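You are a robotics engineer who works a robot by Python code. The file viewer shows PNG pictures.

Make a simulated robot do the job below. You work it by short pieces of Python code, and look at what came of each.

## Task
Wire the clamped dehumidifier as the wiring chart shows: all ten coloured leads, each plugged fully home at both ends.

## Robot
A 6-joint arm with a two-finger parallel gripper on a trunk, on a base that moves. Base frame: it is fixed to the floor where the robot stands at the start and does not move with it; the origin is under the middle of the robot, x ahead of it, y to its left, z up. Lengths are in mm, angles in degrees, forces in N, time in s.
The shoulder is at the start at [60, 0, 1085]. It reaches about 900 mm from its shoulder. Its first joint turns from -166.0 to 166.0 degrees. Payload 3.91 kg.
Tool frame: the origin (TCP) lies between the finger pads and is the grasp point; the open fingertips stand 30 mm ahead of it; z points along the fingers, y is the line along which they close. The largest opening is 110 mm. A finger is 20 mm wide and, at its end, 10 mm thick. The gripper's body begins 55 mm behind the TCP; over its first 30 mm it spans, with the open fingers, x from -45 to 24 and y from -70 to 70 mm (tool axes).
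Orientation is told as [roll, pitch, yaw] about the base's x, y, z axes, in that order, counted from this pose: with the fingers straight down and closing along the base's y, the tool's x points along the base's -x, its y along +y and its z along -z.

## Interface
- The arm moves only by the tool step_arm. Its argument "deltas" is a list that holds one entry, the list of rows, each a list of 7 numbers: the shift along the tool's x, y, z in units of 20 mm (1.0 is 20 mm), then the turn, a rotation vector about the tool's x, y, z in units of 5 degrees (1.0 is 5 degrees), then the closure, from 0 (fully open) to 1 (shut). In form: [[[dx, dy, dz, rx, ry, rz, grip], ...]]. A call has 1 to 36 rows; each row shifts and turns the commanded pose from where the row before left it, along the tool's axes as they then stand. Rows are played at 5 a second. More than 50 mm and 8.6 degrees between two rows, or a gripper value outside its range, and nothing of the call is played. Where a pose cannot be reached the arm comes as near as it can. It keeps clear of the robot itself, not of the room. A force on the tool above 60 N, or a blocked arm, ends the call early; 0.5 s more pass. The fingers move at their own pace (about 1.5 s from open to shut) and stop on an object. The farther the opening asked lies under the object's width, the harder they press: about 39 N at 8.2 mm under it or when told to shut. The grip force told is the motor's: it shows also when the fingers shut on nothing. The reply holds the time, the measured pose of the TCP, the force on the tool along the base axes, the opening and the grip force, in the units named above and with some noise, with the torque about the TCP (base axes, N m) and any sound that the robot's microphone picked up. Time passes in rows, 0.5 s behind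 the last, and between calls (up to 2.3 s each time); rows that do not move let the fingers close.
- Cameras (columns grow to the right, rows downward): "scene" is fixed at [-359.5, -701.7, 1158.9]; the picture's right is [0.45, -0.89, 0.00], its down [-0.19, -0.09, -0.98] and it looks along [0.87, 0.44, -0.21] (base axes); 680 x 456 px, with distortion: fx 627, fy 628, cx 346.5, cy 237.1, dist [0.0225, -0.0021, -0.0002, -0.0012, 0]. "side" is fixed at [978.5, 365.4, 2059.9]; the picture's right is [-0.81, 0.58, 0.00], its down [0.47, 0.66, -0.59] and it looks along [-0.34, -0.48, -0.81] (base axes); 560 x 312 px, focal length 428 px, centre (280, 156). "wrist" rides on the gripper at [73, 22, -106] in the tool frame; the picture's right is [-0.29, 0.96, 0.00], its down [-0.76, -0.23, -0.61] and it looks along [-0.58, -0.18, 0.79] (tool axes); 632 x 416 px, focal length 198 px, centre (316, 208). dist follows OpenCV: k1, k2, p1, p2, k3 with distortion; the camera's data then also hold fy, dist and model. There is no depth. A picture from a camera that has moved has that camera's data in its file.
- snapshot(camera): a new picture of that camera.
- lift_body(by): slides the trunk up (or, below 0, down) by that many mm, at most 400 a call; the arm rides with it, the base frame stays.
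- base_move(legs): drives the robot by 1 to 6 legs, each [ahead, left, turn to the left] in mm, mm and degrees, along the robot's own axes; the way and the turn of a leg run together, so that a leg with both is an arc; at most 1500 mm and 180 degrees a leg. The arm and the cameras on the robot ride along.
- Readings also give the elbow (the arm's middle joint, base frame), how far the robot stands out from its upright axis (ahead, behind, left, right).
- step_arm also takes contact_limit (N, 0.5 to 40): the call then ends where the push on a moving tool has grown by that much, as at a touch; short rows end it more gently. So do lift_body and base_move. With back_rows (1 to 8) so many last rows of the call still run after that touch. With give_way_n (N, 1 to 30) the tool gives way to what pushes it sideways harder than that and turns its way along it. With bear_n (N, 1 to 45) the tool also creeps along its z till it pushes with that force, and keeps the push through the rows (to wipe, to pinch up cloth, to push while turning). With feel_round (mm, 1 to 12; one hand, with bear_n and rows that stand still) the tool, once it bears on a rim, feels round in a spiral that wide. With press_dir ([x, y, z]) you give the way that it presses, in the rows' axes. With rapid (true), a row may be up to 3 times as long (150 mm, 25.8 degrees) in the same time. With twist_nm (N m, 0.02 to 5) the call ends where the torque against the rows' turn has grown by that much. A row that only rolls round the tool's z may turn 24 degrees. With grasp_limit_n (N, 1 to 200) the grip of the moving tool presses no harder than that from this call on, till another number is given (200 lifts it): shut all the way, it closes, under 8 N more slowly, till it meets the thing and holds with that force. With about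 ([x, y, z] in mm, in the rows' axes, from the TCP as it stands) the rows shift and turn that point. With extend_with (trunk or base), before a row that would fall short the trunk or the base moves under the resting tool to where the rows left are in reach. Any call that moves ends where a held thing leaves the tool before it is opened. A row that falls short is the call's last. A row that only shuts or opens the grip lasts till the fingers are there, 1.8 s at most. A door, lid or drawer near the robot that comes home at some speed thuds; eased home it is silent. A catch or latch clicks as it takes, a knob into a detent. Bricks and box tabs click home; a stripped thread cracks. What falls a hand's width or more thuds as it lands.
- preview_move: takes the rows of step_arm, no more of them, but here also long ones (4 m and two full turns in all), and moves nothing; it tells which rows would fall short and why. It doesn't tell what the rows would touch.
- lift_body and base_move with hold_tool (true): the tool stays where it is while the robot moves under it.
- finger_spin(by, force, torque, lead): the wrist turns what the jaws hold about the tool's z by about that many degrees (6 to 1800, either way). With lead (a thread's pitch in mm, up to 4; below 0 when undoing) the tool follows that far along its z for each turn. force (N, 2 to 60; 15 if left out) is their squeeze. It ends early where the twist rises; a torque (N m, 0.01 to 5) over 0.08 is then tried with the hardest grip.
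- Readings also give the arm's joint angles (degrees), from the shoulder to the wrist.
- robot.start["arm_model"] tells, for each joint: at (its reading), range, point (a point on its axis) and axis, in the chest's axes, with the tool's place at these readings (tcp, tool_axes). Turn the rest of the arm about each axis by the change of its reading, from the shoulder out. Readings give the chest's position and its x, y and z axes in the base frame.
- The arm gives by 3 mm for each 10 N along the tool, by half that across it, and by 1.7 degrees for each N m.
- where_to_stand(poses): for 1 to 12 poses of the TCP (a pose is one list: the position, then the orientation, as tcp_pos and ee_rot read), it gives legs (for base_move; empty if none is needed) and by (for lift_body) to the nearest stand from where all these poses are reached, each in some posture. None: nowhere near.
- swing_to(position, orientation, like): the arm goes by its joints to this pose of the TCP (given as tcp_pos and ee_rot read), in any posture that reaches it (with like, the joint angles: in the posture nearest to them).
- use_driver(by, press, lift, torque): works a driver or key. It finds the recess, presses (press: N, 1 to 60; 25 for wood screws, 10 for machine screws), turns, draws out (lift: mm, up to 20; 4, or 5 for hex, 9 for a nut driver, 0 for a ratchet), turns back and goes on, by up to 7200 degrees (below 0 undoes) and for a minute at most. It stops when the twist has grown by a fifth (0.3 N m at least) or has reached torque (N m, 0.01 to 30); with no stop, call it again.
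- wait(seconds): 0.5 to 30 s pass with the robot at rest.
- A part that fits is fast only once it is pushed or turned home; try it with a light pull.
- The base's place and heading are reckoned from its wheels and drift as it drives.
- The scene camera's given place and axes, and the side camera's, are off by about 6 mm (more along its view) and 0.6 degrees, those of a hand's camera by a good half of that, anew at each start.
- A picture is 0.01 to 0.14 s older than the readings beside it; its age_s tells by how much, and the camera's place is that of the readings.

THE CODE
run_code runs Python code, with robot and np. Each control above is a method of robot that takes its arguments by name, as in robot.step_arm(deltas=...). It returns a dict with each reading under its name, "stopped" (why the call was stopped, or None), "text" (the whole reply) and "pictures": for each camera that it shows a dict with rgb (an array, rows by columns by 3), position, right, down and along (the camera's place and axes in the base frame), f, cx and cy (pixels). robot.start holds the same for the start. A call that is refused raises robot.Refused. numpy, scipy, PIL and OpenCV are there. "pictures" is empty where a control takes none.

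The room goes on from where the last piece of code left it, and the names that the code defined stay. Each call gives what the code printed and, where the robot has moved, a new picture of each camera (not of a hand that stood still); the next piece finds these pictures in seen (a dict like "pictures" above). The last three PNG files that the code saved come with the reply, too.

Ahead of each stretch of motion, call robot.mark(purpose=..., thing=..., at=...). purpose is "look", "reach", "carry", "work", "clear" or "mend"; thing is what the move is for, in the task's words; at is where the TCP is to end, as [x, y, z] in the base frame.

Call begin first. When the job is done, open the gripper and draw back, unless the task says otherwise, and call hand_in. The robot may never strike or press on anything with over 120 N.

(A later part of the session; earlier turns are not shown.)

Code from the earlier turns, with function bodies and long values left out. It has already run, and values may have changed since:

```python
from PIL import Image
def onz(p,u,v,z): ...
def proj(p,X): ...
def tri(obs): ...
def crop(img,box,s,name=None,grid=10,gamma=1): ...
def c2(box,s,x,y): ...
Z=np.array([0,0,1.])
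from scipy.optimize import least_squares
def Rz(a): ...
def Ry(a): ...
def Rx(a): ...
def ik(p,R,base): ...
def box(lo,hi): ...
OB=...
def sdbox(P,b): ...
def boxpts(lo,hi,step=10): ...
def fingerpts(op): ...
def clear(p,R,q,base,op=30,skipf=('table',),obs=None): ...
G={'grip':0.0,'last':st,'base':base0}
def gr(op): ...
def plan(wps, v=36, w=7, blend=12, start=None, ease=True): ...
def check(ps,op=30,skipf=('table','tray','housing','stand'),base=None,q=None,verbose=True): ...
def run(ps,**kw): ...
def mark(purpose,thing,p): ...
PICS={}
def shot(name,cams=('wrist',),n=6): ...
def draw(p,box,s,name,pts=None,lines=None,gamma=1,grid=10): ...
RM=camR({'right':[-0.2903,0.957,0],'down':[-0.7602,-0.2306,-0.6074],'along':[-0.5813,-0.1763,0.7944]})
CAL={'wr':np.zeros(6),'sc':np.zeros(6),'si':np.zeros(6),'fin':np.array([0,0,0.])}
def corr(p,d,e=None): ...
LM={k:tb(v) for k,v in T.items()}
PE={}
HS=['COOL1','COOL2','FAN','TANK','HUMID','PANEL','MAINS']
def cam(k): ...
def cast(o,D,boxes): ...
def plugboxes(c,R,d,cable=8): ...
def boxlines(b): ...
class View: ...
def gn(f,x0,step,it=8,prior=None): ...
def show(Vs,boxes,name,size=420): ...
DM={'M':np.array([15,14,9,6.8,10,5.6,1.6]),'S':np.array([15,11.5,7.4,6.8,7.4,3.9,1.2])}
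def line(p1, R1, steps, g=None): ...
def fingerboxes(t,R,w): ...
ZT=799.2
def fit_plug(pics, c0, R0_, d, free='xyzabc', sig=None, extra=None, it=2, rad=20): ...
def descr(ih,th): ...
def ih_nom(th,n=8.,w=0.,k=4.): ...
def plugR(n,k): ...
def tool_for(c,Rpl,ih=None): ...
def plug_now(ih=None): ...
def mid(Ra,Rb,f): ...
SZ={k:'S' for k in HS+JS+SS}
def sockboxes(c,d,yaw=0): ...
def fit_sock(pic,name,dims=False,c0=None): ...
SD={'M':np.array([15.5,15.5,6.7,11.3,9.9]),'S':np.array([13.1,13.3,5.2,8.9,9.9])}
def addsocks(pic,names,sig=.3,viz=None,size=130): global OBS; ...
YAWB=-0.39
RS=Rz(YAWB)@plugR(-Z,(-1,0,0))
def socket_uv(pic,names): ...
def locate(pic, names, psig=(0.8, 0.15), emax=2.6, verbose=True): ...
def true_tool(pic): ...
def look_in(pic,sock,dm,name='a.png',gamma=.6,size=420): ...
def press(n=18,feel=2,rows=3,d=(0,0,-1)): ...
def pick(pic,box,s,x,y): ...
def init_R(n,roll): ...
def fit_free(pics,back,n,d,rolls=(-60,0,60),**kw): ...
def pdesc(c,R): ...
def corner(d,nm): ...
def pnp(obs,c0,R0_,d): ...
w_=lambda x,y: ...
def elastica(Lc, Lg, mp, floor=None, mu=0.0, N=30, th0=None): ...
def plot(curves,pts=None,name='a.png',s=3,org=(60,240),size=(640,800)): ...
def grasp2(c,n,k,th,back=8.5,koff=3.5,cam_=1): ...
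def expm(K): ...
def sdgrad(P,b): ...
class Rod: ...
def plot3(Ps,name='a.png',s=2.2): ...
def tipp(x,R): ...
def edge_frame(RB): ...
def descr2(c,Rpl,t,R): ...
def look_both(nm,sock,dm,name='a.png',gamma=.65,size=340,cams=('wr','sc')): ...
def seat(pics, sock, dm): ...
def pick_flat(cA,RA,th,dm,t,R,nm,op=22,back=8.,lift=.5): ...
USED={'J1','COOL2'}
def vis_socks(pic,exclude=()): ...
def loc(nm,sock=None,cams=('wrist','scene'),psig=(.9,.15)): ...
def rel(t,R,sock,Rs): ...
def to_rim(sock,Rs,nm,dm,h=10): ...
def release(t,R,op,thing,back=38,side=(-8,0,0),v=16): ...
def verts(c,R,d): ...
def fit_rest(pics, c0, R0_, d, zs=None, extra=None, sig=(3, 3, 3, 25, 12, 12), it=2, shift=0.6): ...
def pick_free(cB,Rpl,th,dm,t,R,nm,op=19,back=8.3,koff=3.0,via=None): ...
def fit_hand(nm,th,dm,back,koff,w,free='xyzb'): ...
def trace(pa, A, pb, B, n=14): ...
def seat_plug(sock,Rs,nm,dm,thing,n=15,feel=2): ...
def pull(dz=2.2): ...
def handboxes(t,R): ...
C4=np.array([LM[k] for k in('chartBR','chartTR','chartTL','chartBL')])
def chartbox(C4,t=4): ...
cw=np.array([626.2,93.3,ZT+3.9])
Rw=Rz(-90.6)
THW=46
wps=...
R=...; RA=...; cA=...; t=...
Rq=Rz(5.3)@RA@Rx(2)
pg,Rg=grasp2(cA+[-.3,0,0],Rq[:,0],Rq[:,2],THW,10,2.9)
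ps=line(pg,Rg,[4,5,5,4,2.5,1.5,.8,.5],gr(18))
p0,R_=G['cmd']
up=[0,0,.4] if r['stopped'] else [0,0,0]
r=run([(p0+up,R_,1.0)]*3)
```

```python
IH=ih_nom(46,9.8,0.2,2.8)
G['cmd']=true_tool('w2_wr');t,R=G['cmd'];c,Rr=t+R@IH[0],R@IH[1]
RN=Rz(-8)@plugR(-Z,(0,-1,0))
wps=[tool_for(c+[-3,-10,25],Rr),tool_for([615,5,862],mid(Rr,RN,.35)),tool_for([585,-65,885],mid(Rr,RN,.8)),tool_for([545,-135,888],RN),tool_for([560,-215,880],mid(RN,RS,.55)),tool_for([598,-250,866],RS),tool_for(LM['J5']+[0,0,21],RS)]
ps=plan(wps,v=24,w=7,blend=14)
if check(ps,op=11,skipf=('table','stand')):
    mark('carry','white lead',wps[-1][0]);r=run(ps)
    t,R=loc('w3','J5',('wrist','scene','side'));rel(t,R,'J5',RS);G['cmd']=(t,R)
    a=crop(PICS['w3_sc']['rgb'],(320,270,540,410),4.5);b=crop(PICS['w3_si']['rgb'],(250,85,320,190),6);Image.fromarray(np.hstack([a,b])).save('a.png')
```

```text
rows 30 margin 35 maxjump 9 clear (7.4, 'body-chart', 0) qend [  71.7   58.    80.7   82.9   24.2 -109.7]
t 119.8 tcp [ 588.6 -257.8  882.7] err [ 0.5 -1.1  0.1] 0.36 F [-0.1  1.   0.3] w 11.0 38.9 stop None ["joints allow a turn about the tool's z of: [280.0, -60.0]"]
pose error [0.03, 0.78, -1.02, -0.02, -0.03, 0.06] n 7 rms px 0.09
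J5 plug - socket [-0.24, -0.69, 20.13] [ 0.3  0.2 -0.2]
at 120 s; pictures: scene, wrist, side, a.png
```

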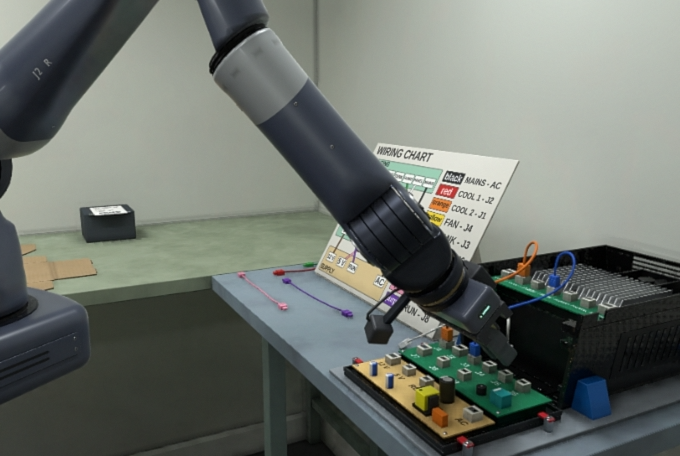

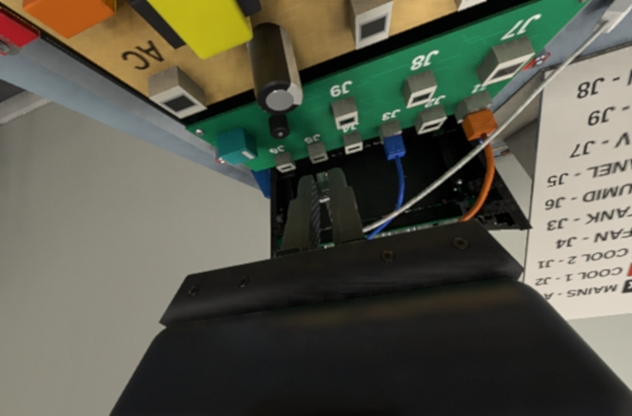

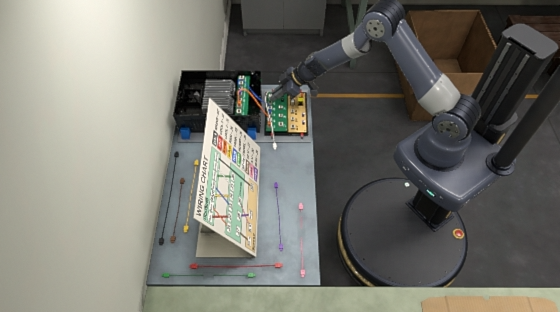

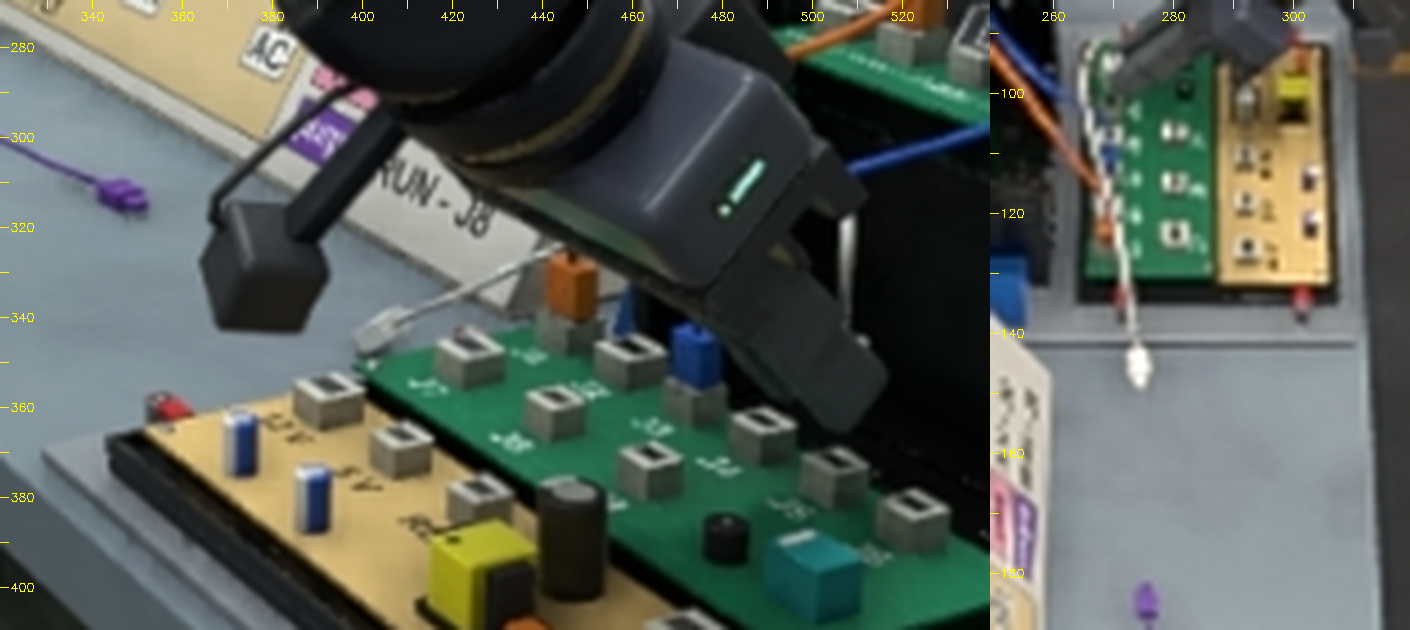

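```python
s_=lambda x,y:pick('start_sc',(375,330),9,x,y);w0=lambda x,y:pick('start_wr',(150,80),5,x,y)
print('trafo dot',tri([s_(412,540),w0(365,302)]),'cap top',tri([s_(655,442),w0(368,402)]),'relay',tri([s_(1135,560),w0(260,443)]),'buzz',tri([s_(958,503),w0(338,452)]))
pt,Rt=tool_for(LM['J5']+[0,0,-1],Ry(-2)@RS);q=ik(pt,Rt,G['base'])[0];print(clear(pt,Rt,q,G['base'],11,skipf=('tray',)))
to_rim('J5',RS,'w4',DM['S'])
```

```text
trafo dot (array([ 488.7, -259.1,  844.3]), [0.2, 0.2]) cap top (array([ 528.5, -255.2,  846.7]), [0.1, 0.1]) relay (array([ 566.8, -299.7,  840.6]), [1.1, 1.1]) buzz (array([ 563.8, -270.4,  836.1]), [1.3, 1.3])
(np.float64(27.677341155492627), 'body-trafo')
t 120.9 tcp [ 588.6 -257.3  873. ] err [ 0.5 -0.6  1.4] 0.3 F [-0.4 -0.2 -1.6] w 11.0 39.0 stop None ["joints allow a turn about the tool's z of: [280.0, -60.0]"]
pose error [0.23, -0.19, -0.69, 0.08, -0.07, -0.01] n 8 rms px 0.12
J5 plug - socket [-0.07, 0.03, 9.95] [ 0.1 -0.2 -0.1]
at 121 s; pictures: scene, wrist, side, a.png
```

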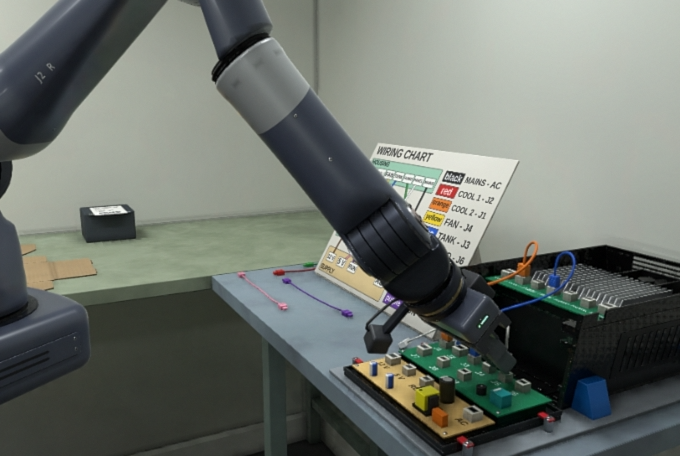

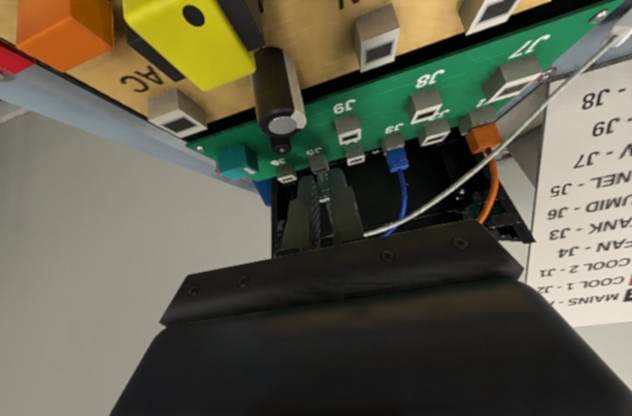

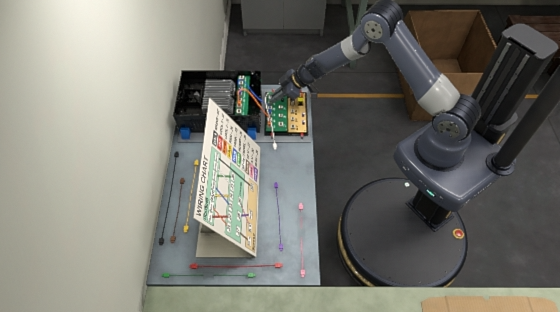

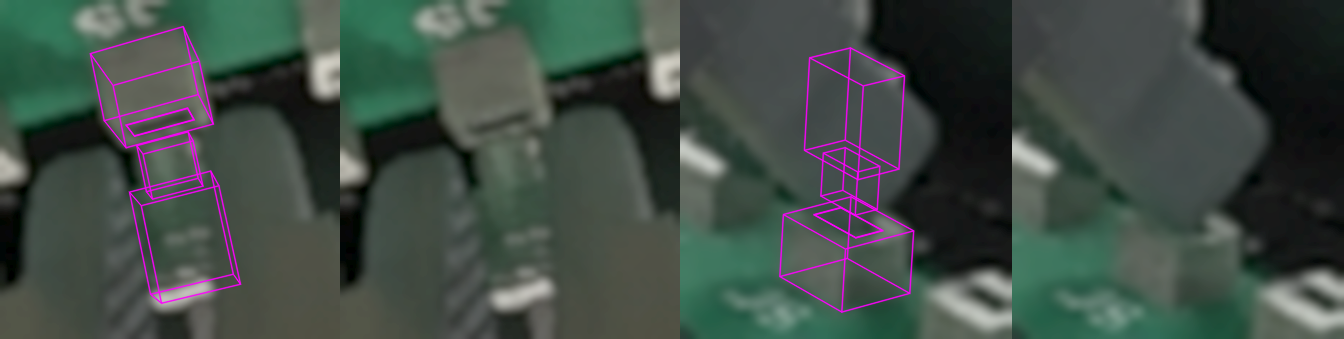

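```python
def finish(sock,nm,dm,thing,n=15,op=18,back=38,side=(-8,0,0),Rs=None,maxgap=1.7):
    Rs=RS if Rs is None else Rs
    snap,d=seat_plug(sock,Rs,nm,dm,thing,n)
    if not snap or d[2]>maxgap: print('NOT HOME?');return False
    f=pull(2.4)
    if f[2]>-1.2: print('weak pull');return False
    t,R=G['cmd'];release(t-[0,0,1.7],R,op,thing,back=back,side=side);USED.add(sock)
    G['cmd']=loc(nm+'r',None,('wrist','scene','side'));print('seat',seat([nm+'r_wr'],sock,dm),seat([nm+'r_sc'],sock,dm));return True
finish('J5','w5',DM['S'],'white lead',side=(-4,0,10))
a=crop(PICS['w5r_sc']['rgb'],(380,325,430,360),12);b=crop(PICS['w5r_si']['rgb'],(257,125,292,160),12);c=crop(PICS['w5r_wr']['rgb'],(532,0,632,70),6);Image.fromarray(np.hstack([a,b,c])).save('a.png')
```

```text
t 122.2 tcp [ 586.6 -256.2  868. ] err [-1.5  0.6  0.4] 0.47 F [ 0.4  0.2 -0.4] w 11.0 39.0 stop None ["joints allow a turn about the tool's z of: [280.0, -60.0]"]
t 125.2 tcp [ 587.3 -257.2  860.6] err [-0.8 -0.4 -7. ] 2.79 F [-2.1  2.3  2.4] w 10.6 38.9 stop stopped in row 3: it sank and bears again, or is held from two sides; the commanded pose is now the measured one ['mean force: [0.52, 0.34, 7.65]', "joints allow a turn about the tool's z of: [290.0, -50.0]", 'the tool went since the first touch: [-1.1, -0.1, -5.9]', 'heard: snap', 'stopped in row 3: it sank and bears again, or is held from two sides; the commanded pose is now the measured one']
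pose error [-0.39, 0.09, -0.45, -0.12, -0.42, -0.07] n 5 rms px 0.79
J5 plug - socket [-0.03, -0.39, 0.47] [-0.6 -3.1  0.5]
t 126.4 tcp [ 587.5 -257.   860.8] err [ 0.8  0.2 -2.3] 0.83 F [-2.2 -0.4 -3.2] w 10.8 39.3 stop None ['mean force: [-2.37, 0.86, -2.56]', "joints allow a turn about the tool's z of: [290.0, -50.0]"]
pull force [-2.37, 0.86, -2.56]
t 128.4 tcp [ 556.1 -258.   896.5] err [ 1.2 -1.1 -0.7] 0.49 F [-0.1 -0.2  0.7] w 17.7 0.0 stop None ["joints allow a turn about the tool's z of: [290.0, -50.0]"]
pose error [-0.73, -0.23, -1.1, -0.01, 0.03, -0.02] n 5 rms px 0.07
seat 0.25 0.25
at 128 s; pictures: scene, wrist, side, b.png, a.png
```

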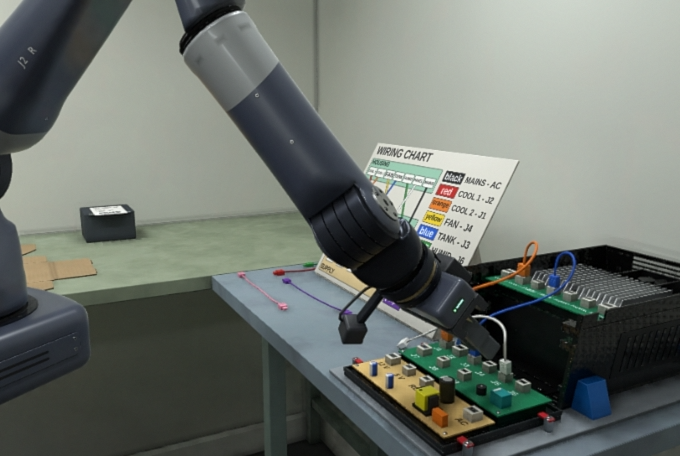

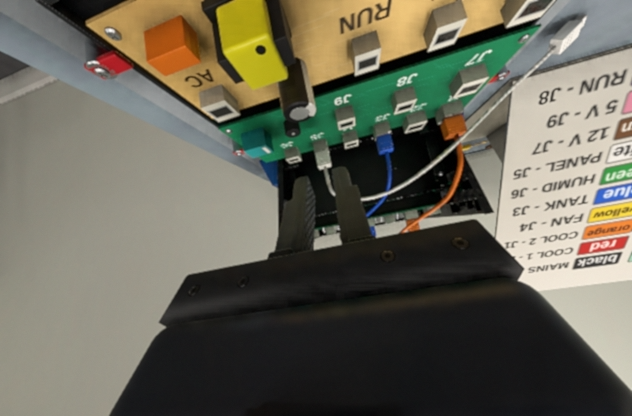

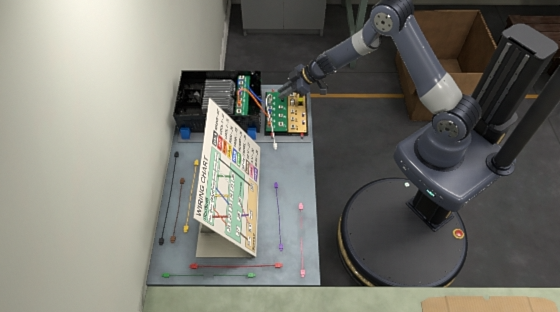

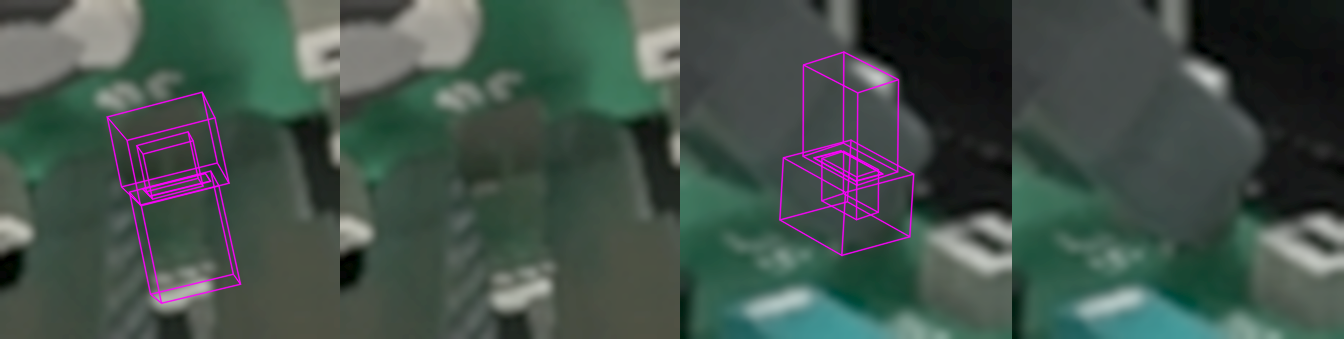

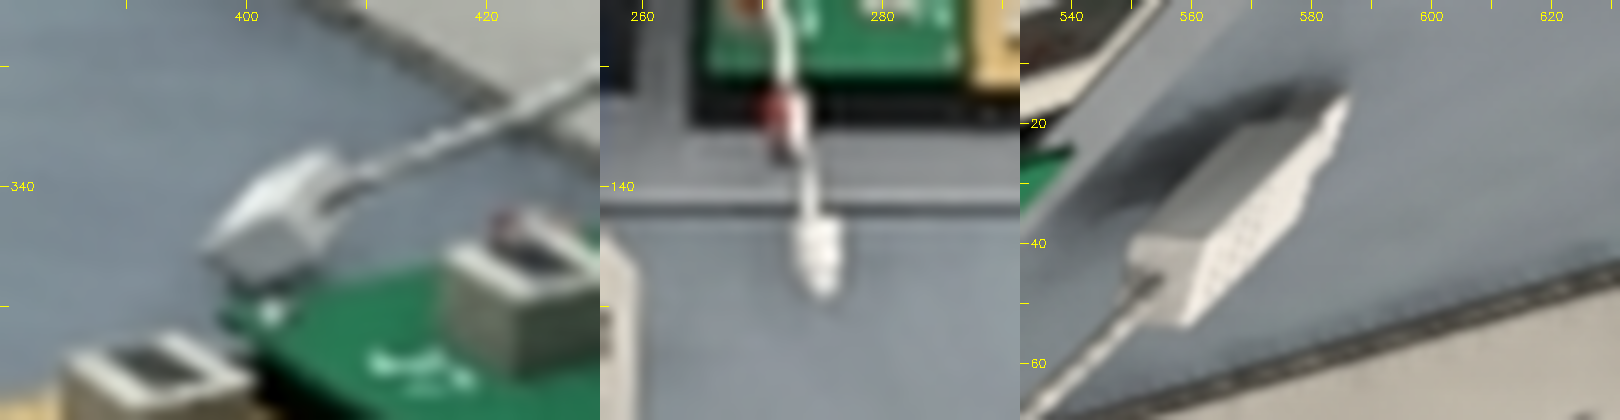

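```python
back,e1=tri([pick('w5r_wr',(532,0),6,1157-1020,283),pick('w5r_sc',(380,325),12,322,205)]);tip,e2=tri([pick('w5r_wr',(532,0),6,1335-1020,105),pick('w5r_si',(257,125),12,823-600,290)]);print(back,e1,tip,e2)
def fit_any(pics,back,n,dm,zs,rolls=(-25,0),extra=None,name='a.png'):
    outs=[]
    for ro in rolls:
        R0_=init_R(n,ro);outs.append(fit_rest(pics,back+R0_[:,0]*dm[0],R0_,dm,zs,extra))
    for o in outs: print(round(o[2],2),end=' ');pdesc(*o[:2])
    o=min(outs,key=lambda o:o[2]);show(o[3],o[4][:2],name,350);return o[:2]
cB,RB=fit_any(['w5r_wr','w5r_sc'],back,tip-back,DM['S'],ZT)
OB['clampL1']=box((592,-120,799),(604,-103,826));OB['clampL2']=box((487,-120,799),(499,-103,826));OB['plate']=box((463,-350,799),(960,-86,804.3));OB['trafo']=box((483,-283,799),(538,-245,848))
for th in(50,55,60):
    pg,Rg=grasp2(cB,RB[:,0],RB[:,2],th,8.3,3.0);q=ik(pg,Rg,G['base'])[0];print(q,clear(pg,Rg,q,G['base'],19,skipf=('stand','table')),clear(pg,Rg,q,G['base'],19,obs={'h':OB['hwallL']}))
```

```text
[594.8 -73.5 813.6] [0.3, 0.3] [591.4 -56.1 801.9] [0.8, 0.8]
2.28 shoulder [592.99, -61.58, 805.85] heading 98.0 dip 33.2 roll -29.4 k [-0.55, 0.4, 0.73]
5.3 shoulder [592.62, -61.62, 805.6] heading 98.9 dip 33.4 roll -1.2 k [-0.11, 0.54, 0.83]
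[56.5 61.6 75.3 40.3 43.4 11.1] (np.float64(6.655747222493118), 'finger-plate') (np.float64(24.044870069806183), 'body-h')
[57.9 63.7 71.3 40.2 50.4 10.9] (np.float64(6.207476652311547), 'finger-plate') (np.float64(16.98252020999225), 'body-h')
[59.  66.1 67.  40.1 57.3 11. ] (np.float64(5.773057050689444), 'finger-plate') (np.float64(10.911925730281451), 'body-h')
at 128 s; pictures: a.png
```

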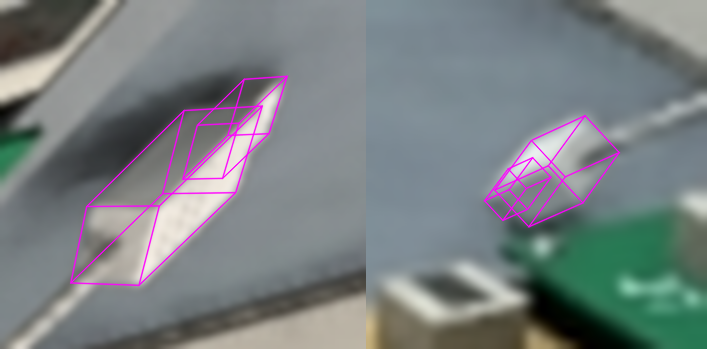

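```python
def hover_free(cB,RB,roll,th,dm,nm,thing,via,zs,h=24,op=20,skip=('stand',),cams=('wr','sc')):
    Rq=RB@Rx(roll);pg,Rg=grasp2(cB,Rq[:,0],Rq[:,2],th,8.3,3.0);t,R=G['cmd']
    wps=[(np.array(x,float),mid(R,Rg,f),gr(op)) for x,f in via]+[(pg+h*(.6*Z-.5*Rg[:,2]),Rg,gr(op))]
    ps=plan(wps,v=26,w=7,blend=15)
    assert check(ps,op=op,skipf=skip)
    mark('reach',thing,pg);r=run(ps);shot(nm,('wrist','scene'));t,R=true_tool(nm+'_wr');G['cmd']=(t,R)
    c,Rr,e,Vs,B=fit_rest([nm+'_'+k for k in cams],cB,RB,dm,zs,fingerboxes(t,R,op),sig=(2,2,2,12,8,8));pdesc(c,Rr);print(round(e,2));show(Vs,B[:2],'a.png',380);return c,Rr
cB,RB=hover_free(cB,RB,5,54,DM['S'],'w6','white lead',[((535,-205,925),.2),((555,-115,915),.7)],ZT)
```

```text
rows 15 margin 52 maxjump 18 clear (13.0, 'body-hwallL', 14) qend [57.3 60.5 70.9 34.7 52.8 20.6]
t 131.8 tcp [581.9 -77.9 863.2] err [-1.1  0.9  0.3] 0.38 F [-1.3  0.1 -0.6] w 18.9 0.0 stop None ["joints allow a turn about the tool's z of: [150.0, -190.0]"]
shoulder [592.68, -60.88, 806.19] heading 100.0 dip 34.8 roll -31.5 k [-0.6, 0.39, 0.7]
1.65
at 132 s; pictures: scene, wrist, side, a.png
```

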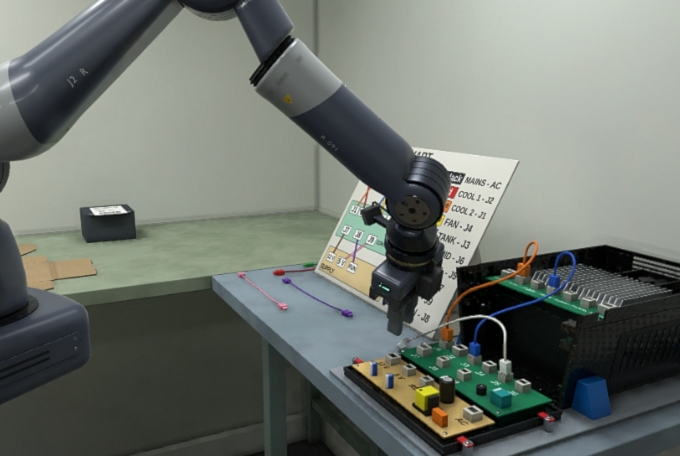

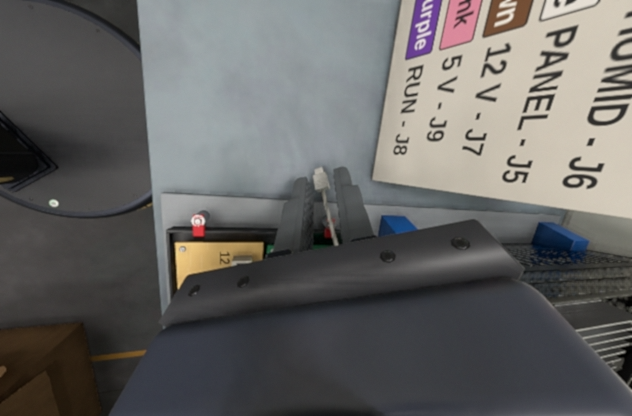

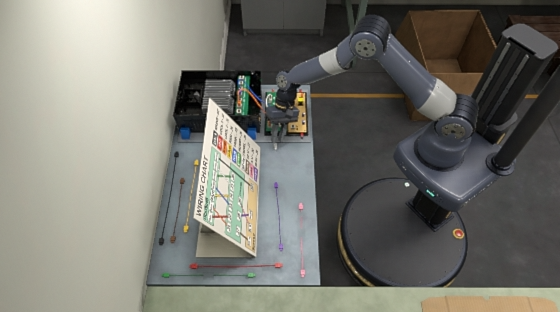

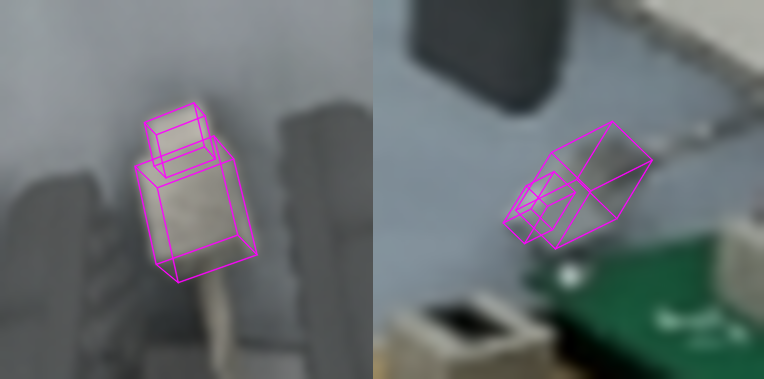

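```python
t,R=G['cmd']
ih=pick_free(cB,RB@Rx(5),54,DM['S'],t,R,'w7',op=18,back=8.4,koff=3.0)
```

```text
rows 9 margin 55 maxjump 1 clear (2.3, 'finger-table', 8) qend [56.5 63.  71.1 36.  49.5 15.3]
t 134.0 tcp [584.4 -73.4 837.3] err [-0.2 -0.6 -0.9] 0.33 F [0.4 1.  0.8] w 18.3 0.0 stop None ["joints allow a turn about the tool's z of: [150.0, -180.0]"]
t 134.8 tcp [584.  -73.1 837.7] err [-0.5 -0.2 -0.5] 0.39 F [-0.   0.6  0.6] w 10.8 39.0 stop None ['mean force: [0.14, -0.35, -0.2]', "joints allow a turn about the tool's z of: [150.0, -180.0]"]
fit [593.5 -60.2 805.6] 1.21
theta 52.4 shoulder from C1 [9.5, -0.2, 2.75] y in plug axes [-0.0, -1.0, 0.0]
at 135 s; pictures: scene, wrist, side, a.png
```

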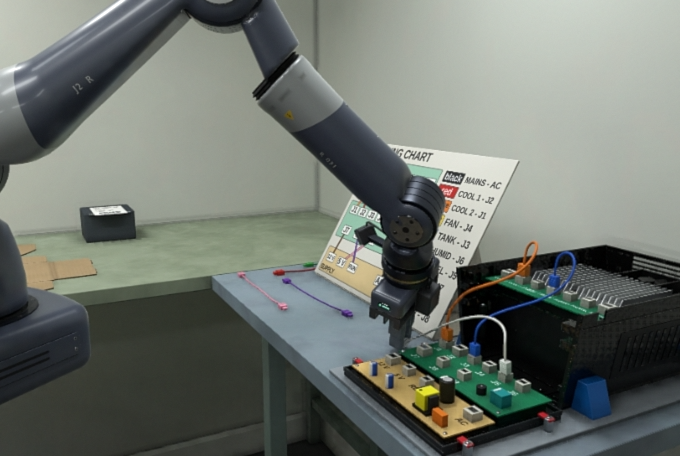

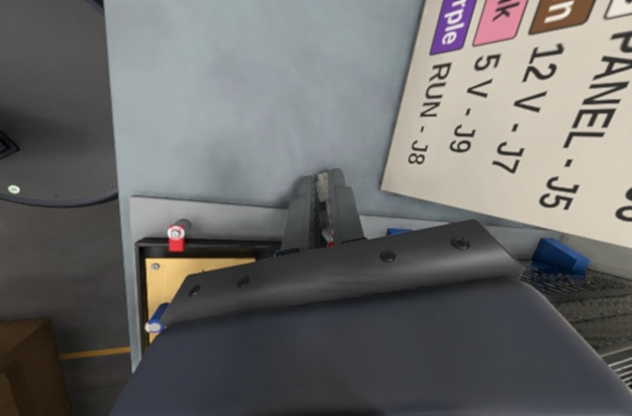

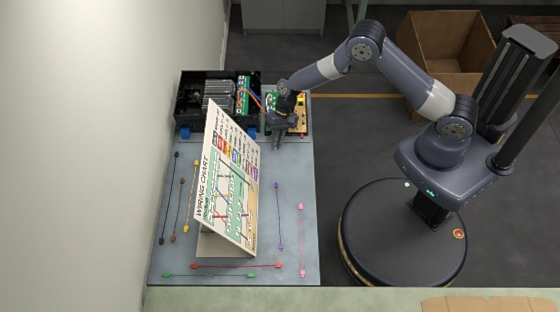

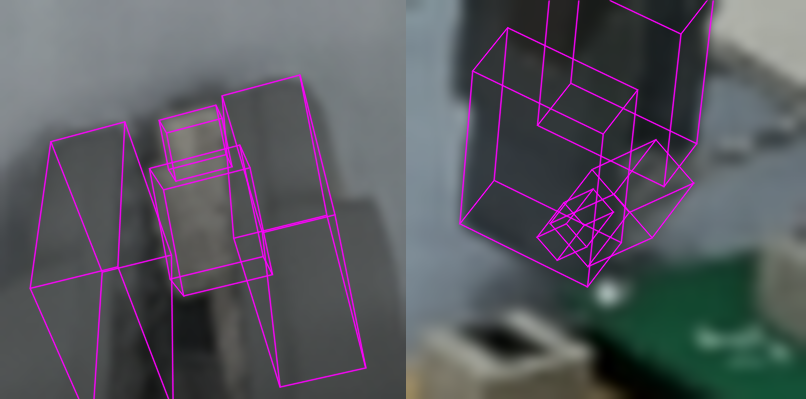

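```python
IH=ih_nom(53.5,9.3,0,2.9)
G['cmd']=true_tool('w7_wr');t,R=G['cmd'];c,Rr=t+R@IH[0],R@IH[1]
wps=[tool_for(c+[-6,-2,25],Rr),tool_for([578,-95,885],mid(Rr,RS,.3)),tool_for([595,-160,938],mid(Rr,RS,.65)),tool_for([638,-228,952],mid(Rr,RS,.95)),tool_for([685,-283,950],RS),tool_for(LM['PANEL']+[0,-1,24],RS)]
ps=plan(wps,v=21,w=6,blend=12)
if check(ps,op=11,skipf=('table','stand')):
    mark('carry','white lead',wps[-1][0]);r=run(ps)
    t,R=loc('w8','PANEL',('wrist','scene','side'));rel(t,R,'PANEL',RS);G['cmd']=(t,R);print(vis_socks('w8_wr'))
    a=draw(cam('w8_wr'),(250,110,430,240),4.6,None,[LM[k] for k in HS],gamma=.7)[:598];b=crop(PICS['w8_sc']['rgb'],(440,190,640,390),3)[:598];Image.fromarray(np.hstack([a,b])).save('a.png')
```

```text
rows 21 margin 46 maxjump 8 clear (11.0, 'finger-plate', 0) qend [ 66.3  62.3  48.3  27.7  40.3 -47.1]
t 139.5 tcp [ 697.5 -280.5  968.2] err [ 0.5 -1.3 -2. ] 0.47 F [ 0.5 -0.2  0.5] w 10.8 38.8 stop None ["joints allow a turn about the tool's z of: [220.0, -120.0]"]
pose error [-0.52, 0.8, -0.06, -0.01, 0.01, 0.05] n 2 rms px 0.06
PANEL plug - socket [0.53, -1.45, 21.52] [0.2 0.3 0.3]
['COOL1', 'FAN', 'HUMID', 'PANEL', 'MAINS']
at 139 s; pictures: scene, wrist, side, a.png
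```

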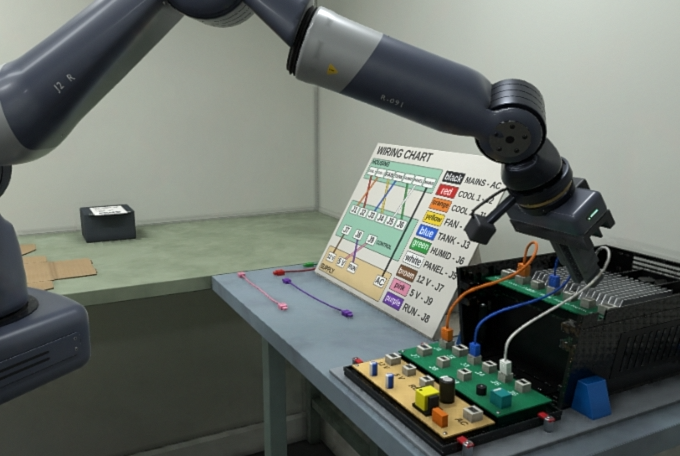

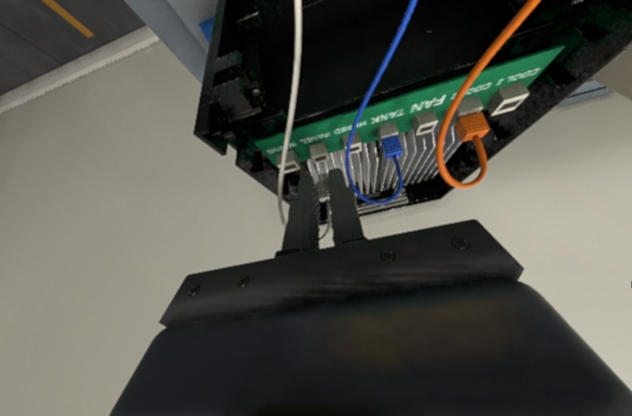

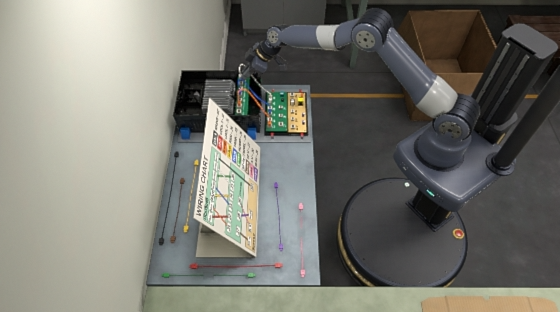

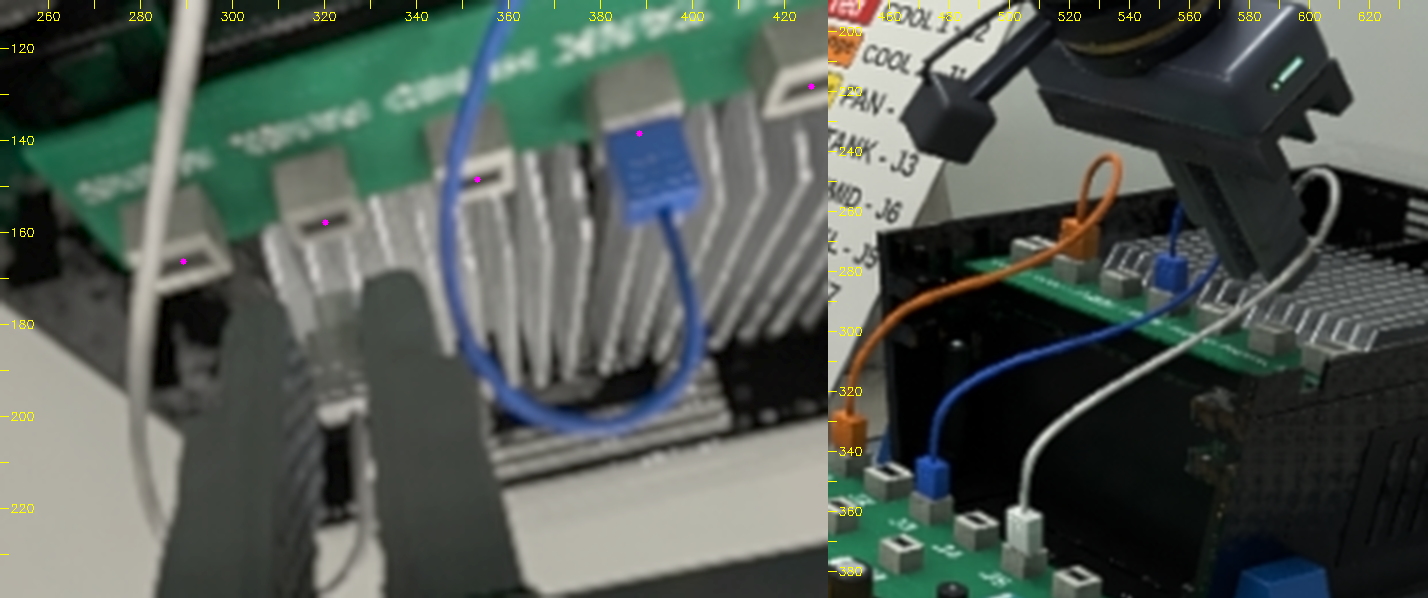

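```python
SEAT={'J1':1.5,'COOL2':1.4}
def fit_sock(pic,name,dims=False,c0=None):
    p=cam(pic);c0=LM[name].copy();d0=SD[SZ[name]];used=name in USED and PICS[pic].get('used',USED)is not None and name in PICS[pic].get('used',USED)
    v=View(p,c0+[0,0,2 if used else -3],18 if used else 14,ss=3)
    r=c0-p['position'];r/=np.linalg.norm(r);e1=np.cross(r,p['down']);e1/=np.linalg.norm(e1);e2=np.cross(r,e1)
    cc=lambda x:c0+x[0]*e1+x[1]*e2
    bx=lambda x:sockboxes(cc(x),d0,YAWB)[:1]+plugboxes(cc(x)+[0,0,SEAT.get(name,.25)],RS,DM[SZ[name]],0)[:1] if used else sockboxes(cc(x),d0,YAWB)
    x=np.zeros(2)
    for j in range(2):
        v.setmask(bx(x),2,1.2);x,e=gn(lambda x:v.res(bx(x)),x,[.3,.3],6)
    return proj(p,cc(x))[0],x,e,v,bx(x)
for k in PICS: PICS[k].setdefault('used',set())
PICS['w8_wr']['used']=set(USED)
_shot=shot
def shot(name,cams=('wrist',),n=6):
    p=_shot(name,cams,n)
    for c in cams: PICS[name+'_'+c[:2]]['used']=set(USED)
    return p
def vis_socks(pic,exclude=()):
    p=cam(pic);t,R=true_tool(pic);occ=fingerboxes(t,R,PICS[pic]['w']+1)+[(t+R@np.array([0,0,-82.]),np.array([25,57,28]),R)];out=[]
    for k in SZ:
        if k in exclude: continue
        X=LM[k]+np.array([[a,b,0] for a in(-6,6) for b in(-6,6)]+[[0,0,12 if k in USED else 0]]);d=X-p['position']
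        if (d@p['along']).min()<20: continue
        q=proj(p,X)
        if q.min()<6 or q[:,0].max()>626 or q[:,1].max()>410: continue
        if -d[0,2]/np.linalg.norm(d[0])<.2: continue
        if (cast(p['position'],d,occ)>0).any(): continue
        if p['position'][1]>-108 and LM[k][0]>640 and sdbox(p['position']+np.linspace(0,1,60)[:,None]*d[-1],OB['hwallL']).min()<2: continue
        out.append(k)
    return out
def locate(pic,names,psig=(.9,.15),emax=3.8,verbose=True):
    PE.pop(pic,None);allo=socket_uv(pic,names);obs=[o for o in allo if o[2]<emax]
    if not obs: print('no sockets');return true_tool(pic)
    sg=np.array([[.25*max(1,o[2]/1.6)*(1.3 if o[0] in USED else 1)] for o in obs])
    f=lambda e:np.concatenate([((proj(corr(PICS[pic],CAL['wr'],e),[LM[o[0]] for o in obs])-np.array([o[1] for o in obs]))/sg).ravel(),e/([psig[0]]*3+[psig[1]]*3)])
    s=least_squares(f,np.zeros(6),loss='cauchy',f_scale=1.5);PE[pic]=s.x
    if verbose: print('pose error',np.round(s.x,2).tolist(),'n',len(obs),'of',len(allo),'res',np.round(np.abs(s.fun[:-6].reshape(-1,2)*sg).max(1),1).tolist())
    return true_tool(pic)
def loc(nm,sock=None,cams=('wrist','scene'),psig=(.9,.15)):
    shot(nm,cams);return locate(nm+'_wr',vis_socks(nm+'_wr',(sock,)),psig=psig)
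G['cmd']=locate('w8_wr',vis_socks('w8_wr'));rel(*G['cmd'],'PANEL',RS)
to_rim('PANEL',RS,'w9',DM['S'])
```

```text
pose error [-0.61, 0.75, -0.06, 0.02, 0.01, 0.03] n 6 of 7 res [0.2, 0.3, 0.2, 0.2, 0.3, 0.2]
PANEL plug - socket [0.44, -1.49, 21.52] [0.3 0.3 0.3]
t 140.5 tcp [ 697.9 -279.5  957. ] err [ 1.  -1.3  0.8] 0.2 F [0.4 0.2 0.1] w 10.8 39.0 stop None ["joints allow a turn about the tool's z of: [220.0, -120.0]"]
pose error [-0.1, 0.12, 1.5, -0.02, -0.01, 0.08] n 4 of 5 res [0.2, 0.2, 0.1, 0.2]
PANEL plug - socket [0.8, -0.35, 10.09] [ 0.1 -0.1  0.3]
at 141 s; pictures: scene, wrist, side, a.png
```

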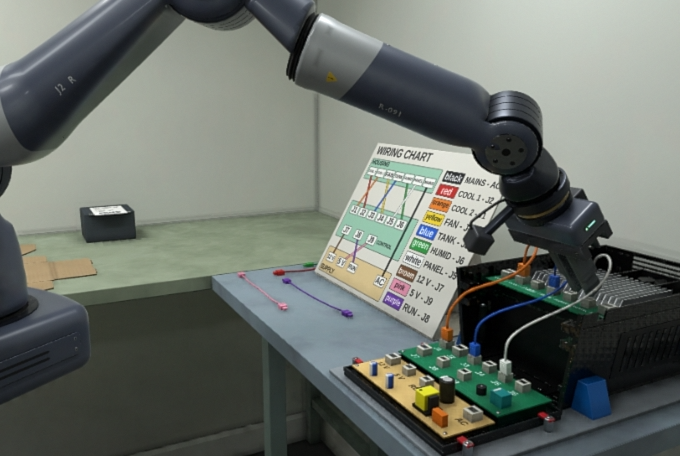

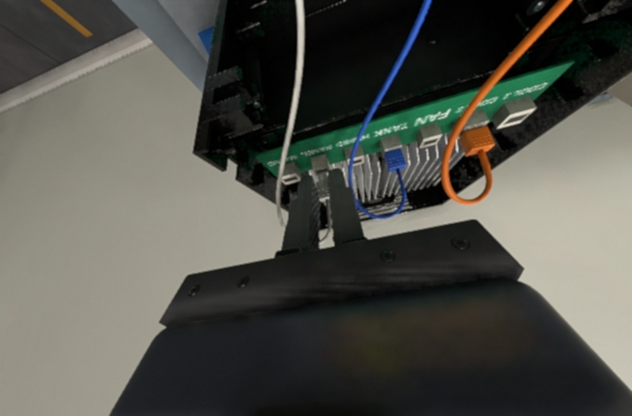

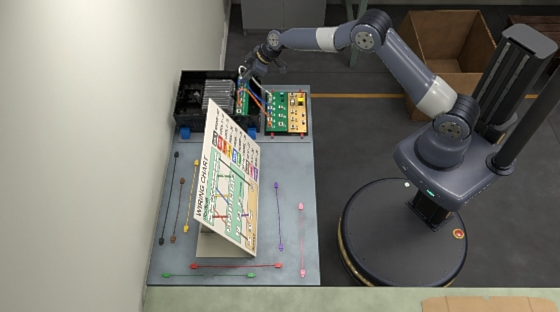

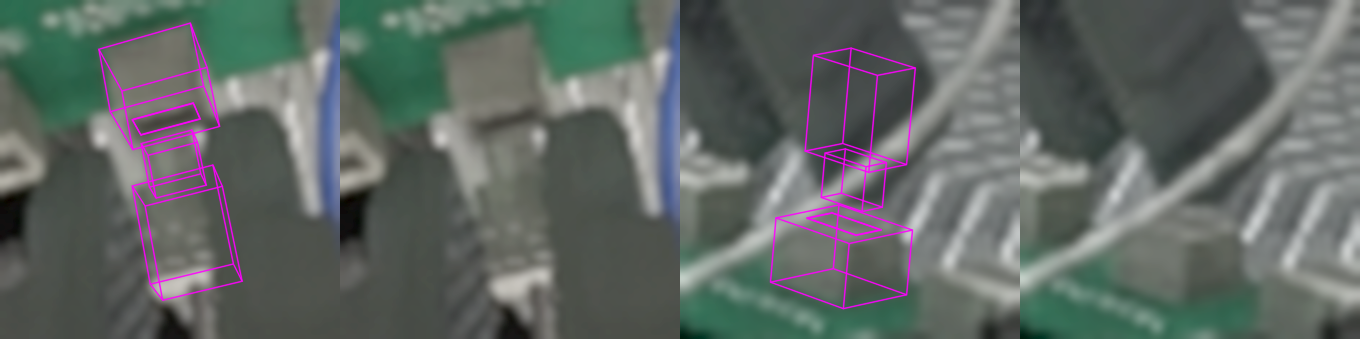

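```python
ok=finish('PANEL','w10',DM['S'],'white lead',back=50,side=(-5,0,8))
```

```text
t 141.7 tcp [ 697.6 -278.8  953.1] err [ 0.7 -0.6  0.9] 0.51 F [-0.1  0.   1.2] w 10.8 38.5 stop None ["joints allow a turn about the tool's z of: [220.0, -120.0]"]
t 144.7 tcp [ 695.6 -279.4  946.8] err [-1.4 -1.2 -5.4] 1.5 F [-1.5  2.   1.9] w 10.8 39.1 stop stopped in row 3: it sank and bears again, or is held from two sides; the commanded pose is now the measured one ['mean force: [-0.6, 0.95, 7.25]', "joints allow a turn about the tool's z of: [220.0, -120.0]", 'the tool went since the first touch: [-0.8, 0.0, -6.1]', 'heard: snap', 'stopped in row 3: it sank and bears again, or is held from two sides; the commanded pose is now the measured one']
pose error [-0.56, 0.38, 0.14, -0.03, 0.0, 0.07] n 5 of 5 res [0.1, 0.2, 0.1, 0.0, 0.1]
PANEL plug - socket [-0.44, -0.11, 0.16] [-0.1 -1.4  0.1]
t 146.0 tcp [ 695.8 -279.4  947. ] err [-0.  -1.1 -1.2] 0.25 F [-2.1  0.9 -1.7] w 10.8 38.7 stop None ['mean force: [-1.14, 2.11, -1.86]', "joints allow a turn about the tool's z of: [220.0, -120.0]"]
pull force [-1.14, 2.11, -1.86]
t 148.1 tcp [ 661.5 -278.   993.8] err [ 1.4 -0.  -0.1] 0.25 F [-0.4 -0.3 -0.8] w 17.8 0.1 stop None ["joints allow a turn about the tool's z of: [220.0, -120.0]"]
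pose error [0.17, -0.18, -0.22, -0.04, 0.0, -0.04] n 7 of 7 res [0.1, 0.5, 0.3, 0.0, 0.3, 0.6, 0.4]
seat -0.25 0.25
at 148 s; pictures: scene, wrist, side, b.png
```

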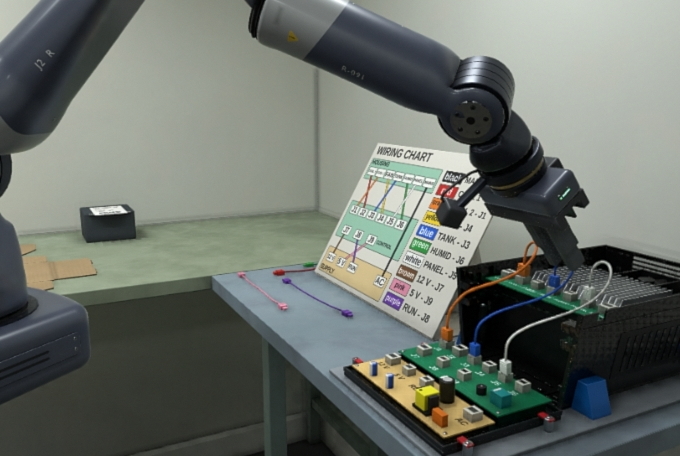

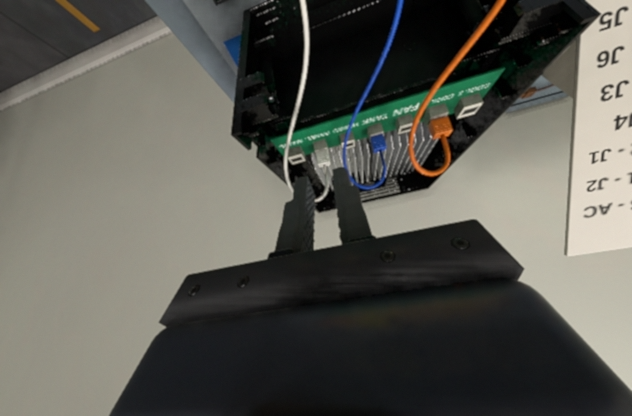

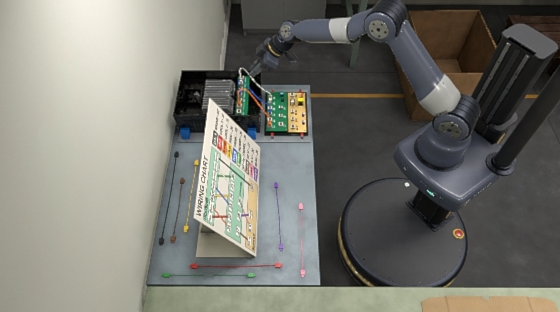

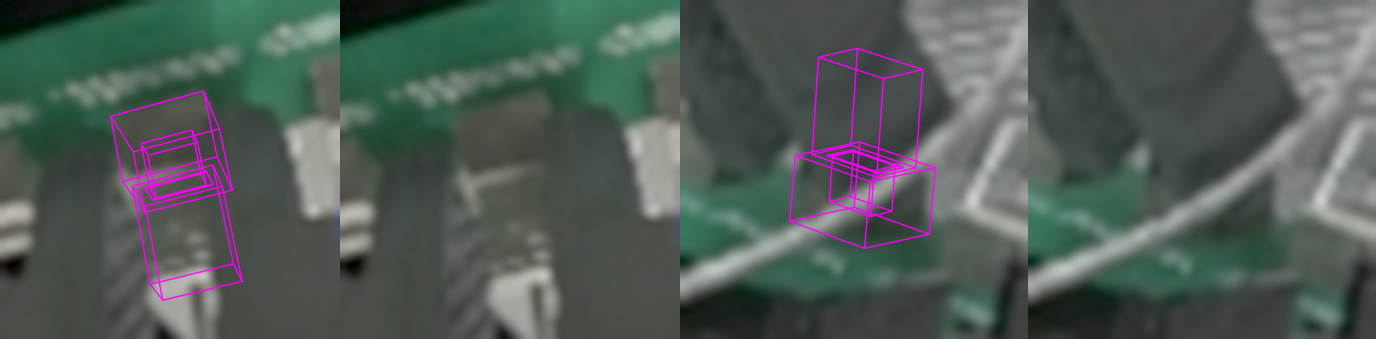

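```python
D1=cam('start_si')
def fit_side(name,x,y,yaw,dm,box=(135,60),s=5,pics=('start_si',)):
    c=onz(D1,*c2(box,s,x,y),ZT+dm[2]/2+1);c[2]=ZT+dm[2]/2;R=Rz(yaw);c,R,e,Vs,B=fit_plug(list(pics),c+R[:,0]*4,R,dm,free='xyc',sig=[3,3,3,5,5,3]);print(name,c,round(np.degrees(np.arctan2(R[1,0],R[0,0])),1),round(e,1));return c,R
FAR={}
for nm,x,y,yaw,k in(('blackA',207,472,-90,'M'),('blackB',132,906,90,'M'),('brownA',236,604,-90,'M'),('brownB',190,896,90,'M'),('yelA',307,514,-90,'S'),('yelB',255,842,90,'S'),('red1',714,1026,180,'M'),('red2',293,1030,0,'M'),('green1',581,1076,180,'S'),('green2',154,1076,0,'S'),('purpleA',705,626,-84,'S'),('purpleB',730,934,96,'S'),('pinkA',829,731,-90,'S'),('pinkB',839,1063,90,'S')):
    FAR[nm]=fit_side(nm,x,y,yaw,DM[k])
for k,(x,y,z) in dict(tabBL=(57,1124,ZT),tabB2=(192,395,ZT),tabFL=(928,1124,ZT),standBL=(305,984,ZT+2),legfoot=(330,862,ZT+2),legfoot2=(385,864,ZT+2)).items(): print(k,onz(D1,*c2((135,60),5,x,y),z))
print('wall base',onz(D1,223.8,68,0),onz(D1,230,5,0),onz(D1,219.5,68,80),'counter/wall',onz(D1,142,300,ZT),onz(D1,145,286,ZT),onz(D1,141,286,ZT))
o5=lambda x,y:c2((190,70),5,x,y)
print('o5 stand rear right',onz(cam('o5_wr'),*o5(957,568),ZT+2),'black plug',onz(cam('o5_wr'),*o5(1003,645),ZT+5),'table back',onz(cam('o5_wr'),*o5(900,672),ZT),onz(cam('o5_wr'),*o5(1085,630),ZT))
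print('room corner',[onz(cam('start_sc'),317,210,ZT)], onz(cam('start_sc'),345,222,ZT))
a=draw(D1,(135,195,265,300),8,None,gamma=.8);b=crop(PICS['b9_wr']['rgb'],(480,60,570,150),6,gamma=.8);b=np.vstack([b,np.zeros((a.shape[0]-b.shape[0],b.shape[1],3),np.uint8)]);Image.fromarray(np.hstack([a,b])).save('a.png')
```

```text
blackA [947.4 -35.4 804.1] -90.9 1.1
blackB [950.5 309.6 804.1] 92.9 0.9
brownA [912.8  75.4 804.1] -90.0 0.9
brownB [915.4 302.5 804.1] 88.1 0.8
yelA [873.1  -0.3 803.1] -90.5 1.4
yelB [878.7 263.4 803.1] 91.6 1.6
red1 [578.2 384.1 804.1] -178.8 1.4
red2 [844.5 385.8 804.1] -0.1 0.8
green1 [660.7 415.1 803.1] 177.6 1.2
green2 [924.3 413.2 803.1] -0.9 0.6
purpleA [590.3  93.6 803.1] -84.9 0.9
purpleB [574.  330.  803.1] 94.7 1.1
pinkA [508.  177.2 803.1] -89.2 1.2
pinkB [509.6 413.8 803.1] 86.6 1.1
tabBL [974.8 440.5 799.2]
tabB2 [ 971.  -106.2  799.2]
tabFL [457.6 442.3 799.2]
standBL [836.9 354.3 801.2]
legfoot [829.8 272.4 801.2]
legfoot2 [794.6 273.9 801.2]
wall base [  951.  -1338.7     0. ] [  952.6 -2049.6     0. ] [  965.3 -1252.9    80. ] counter/wall [978.  486.6 799.2] [976.6 445.6 799.2] [988.4 445.5 799.2]
o5 stand rear right [838.2 -62.2 801.2] black plug [945.6 -33.9 804.2] table back [969.6 -81.2 799.2] [969.2   9.5 799.2]
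room corner [array([ 975.9, 1018.6,  799.2])] [962.9 802.8 799.2]
at 148 s; pictures: a.png
```

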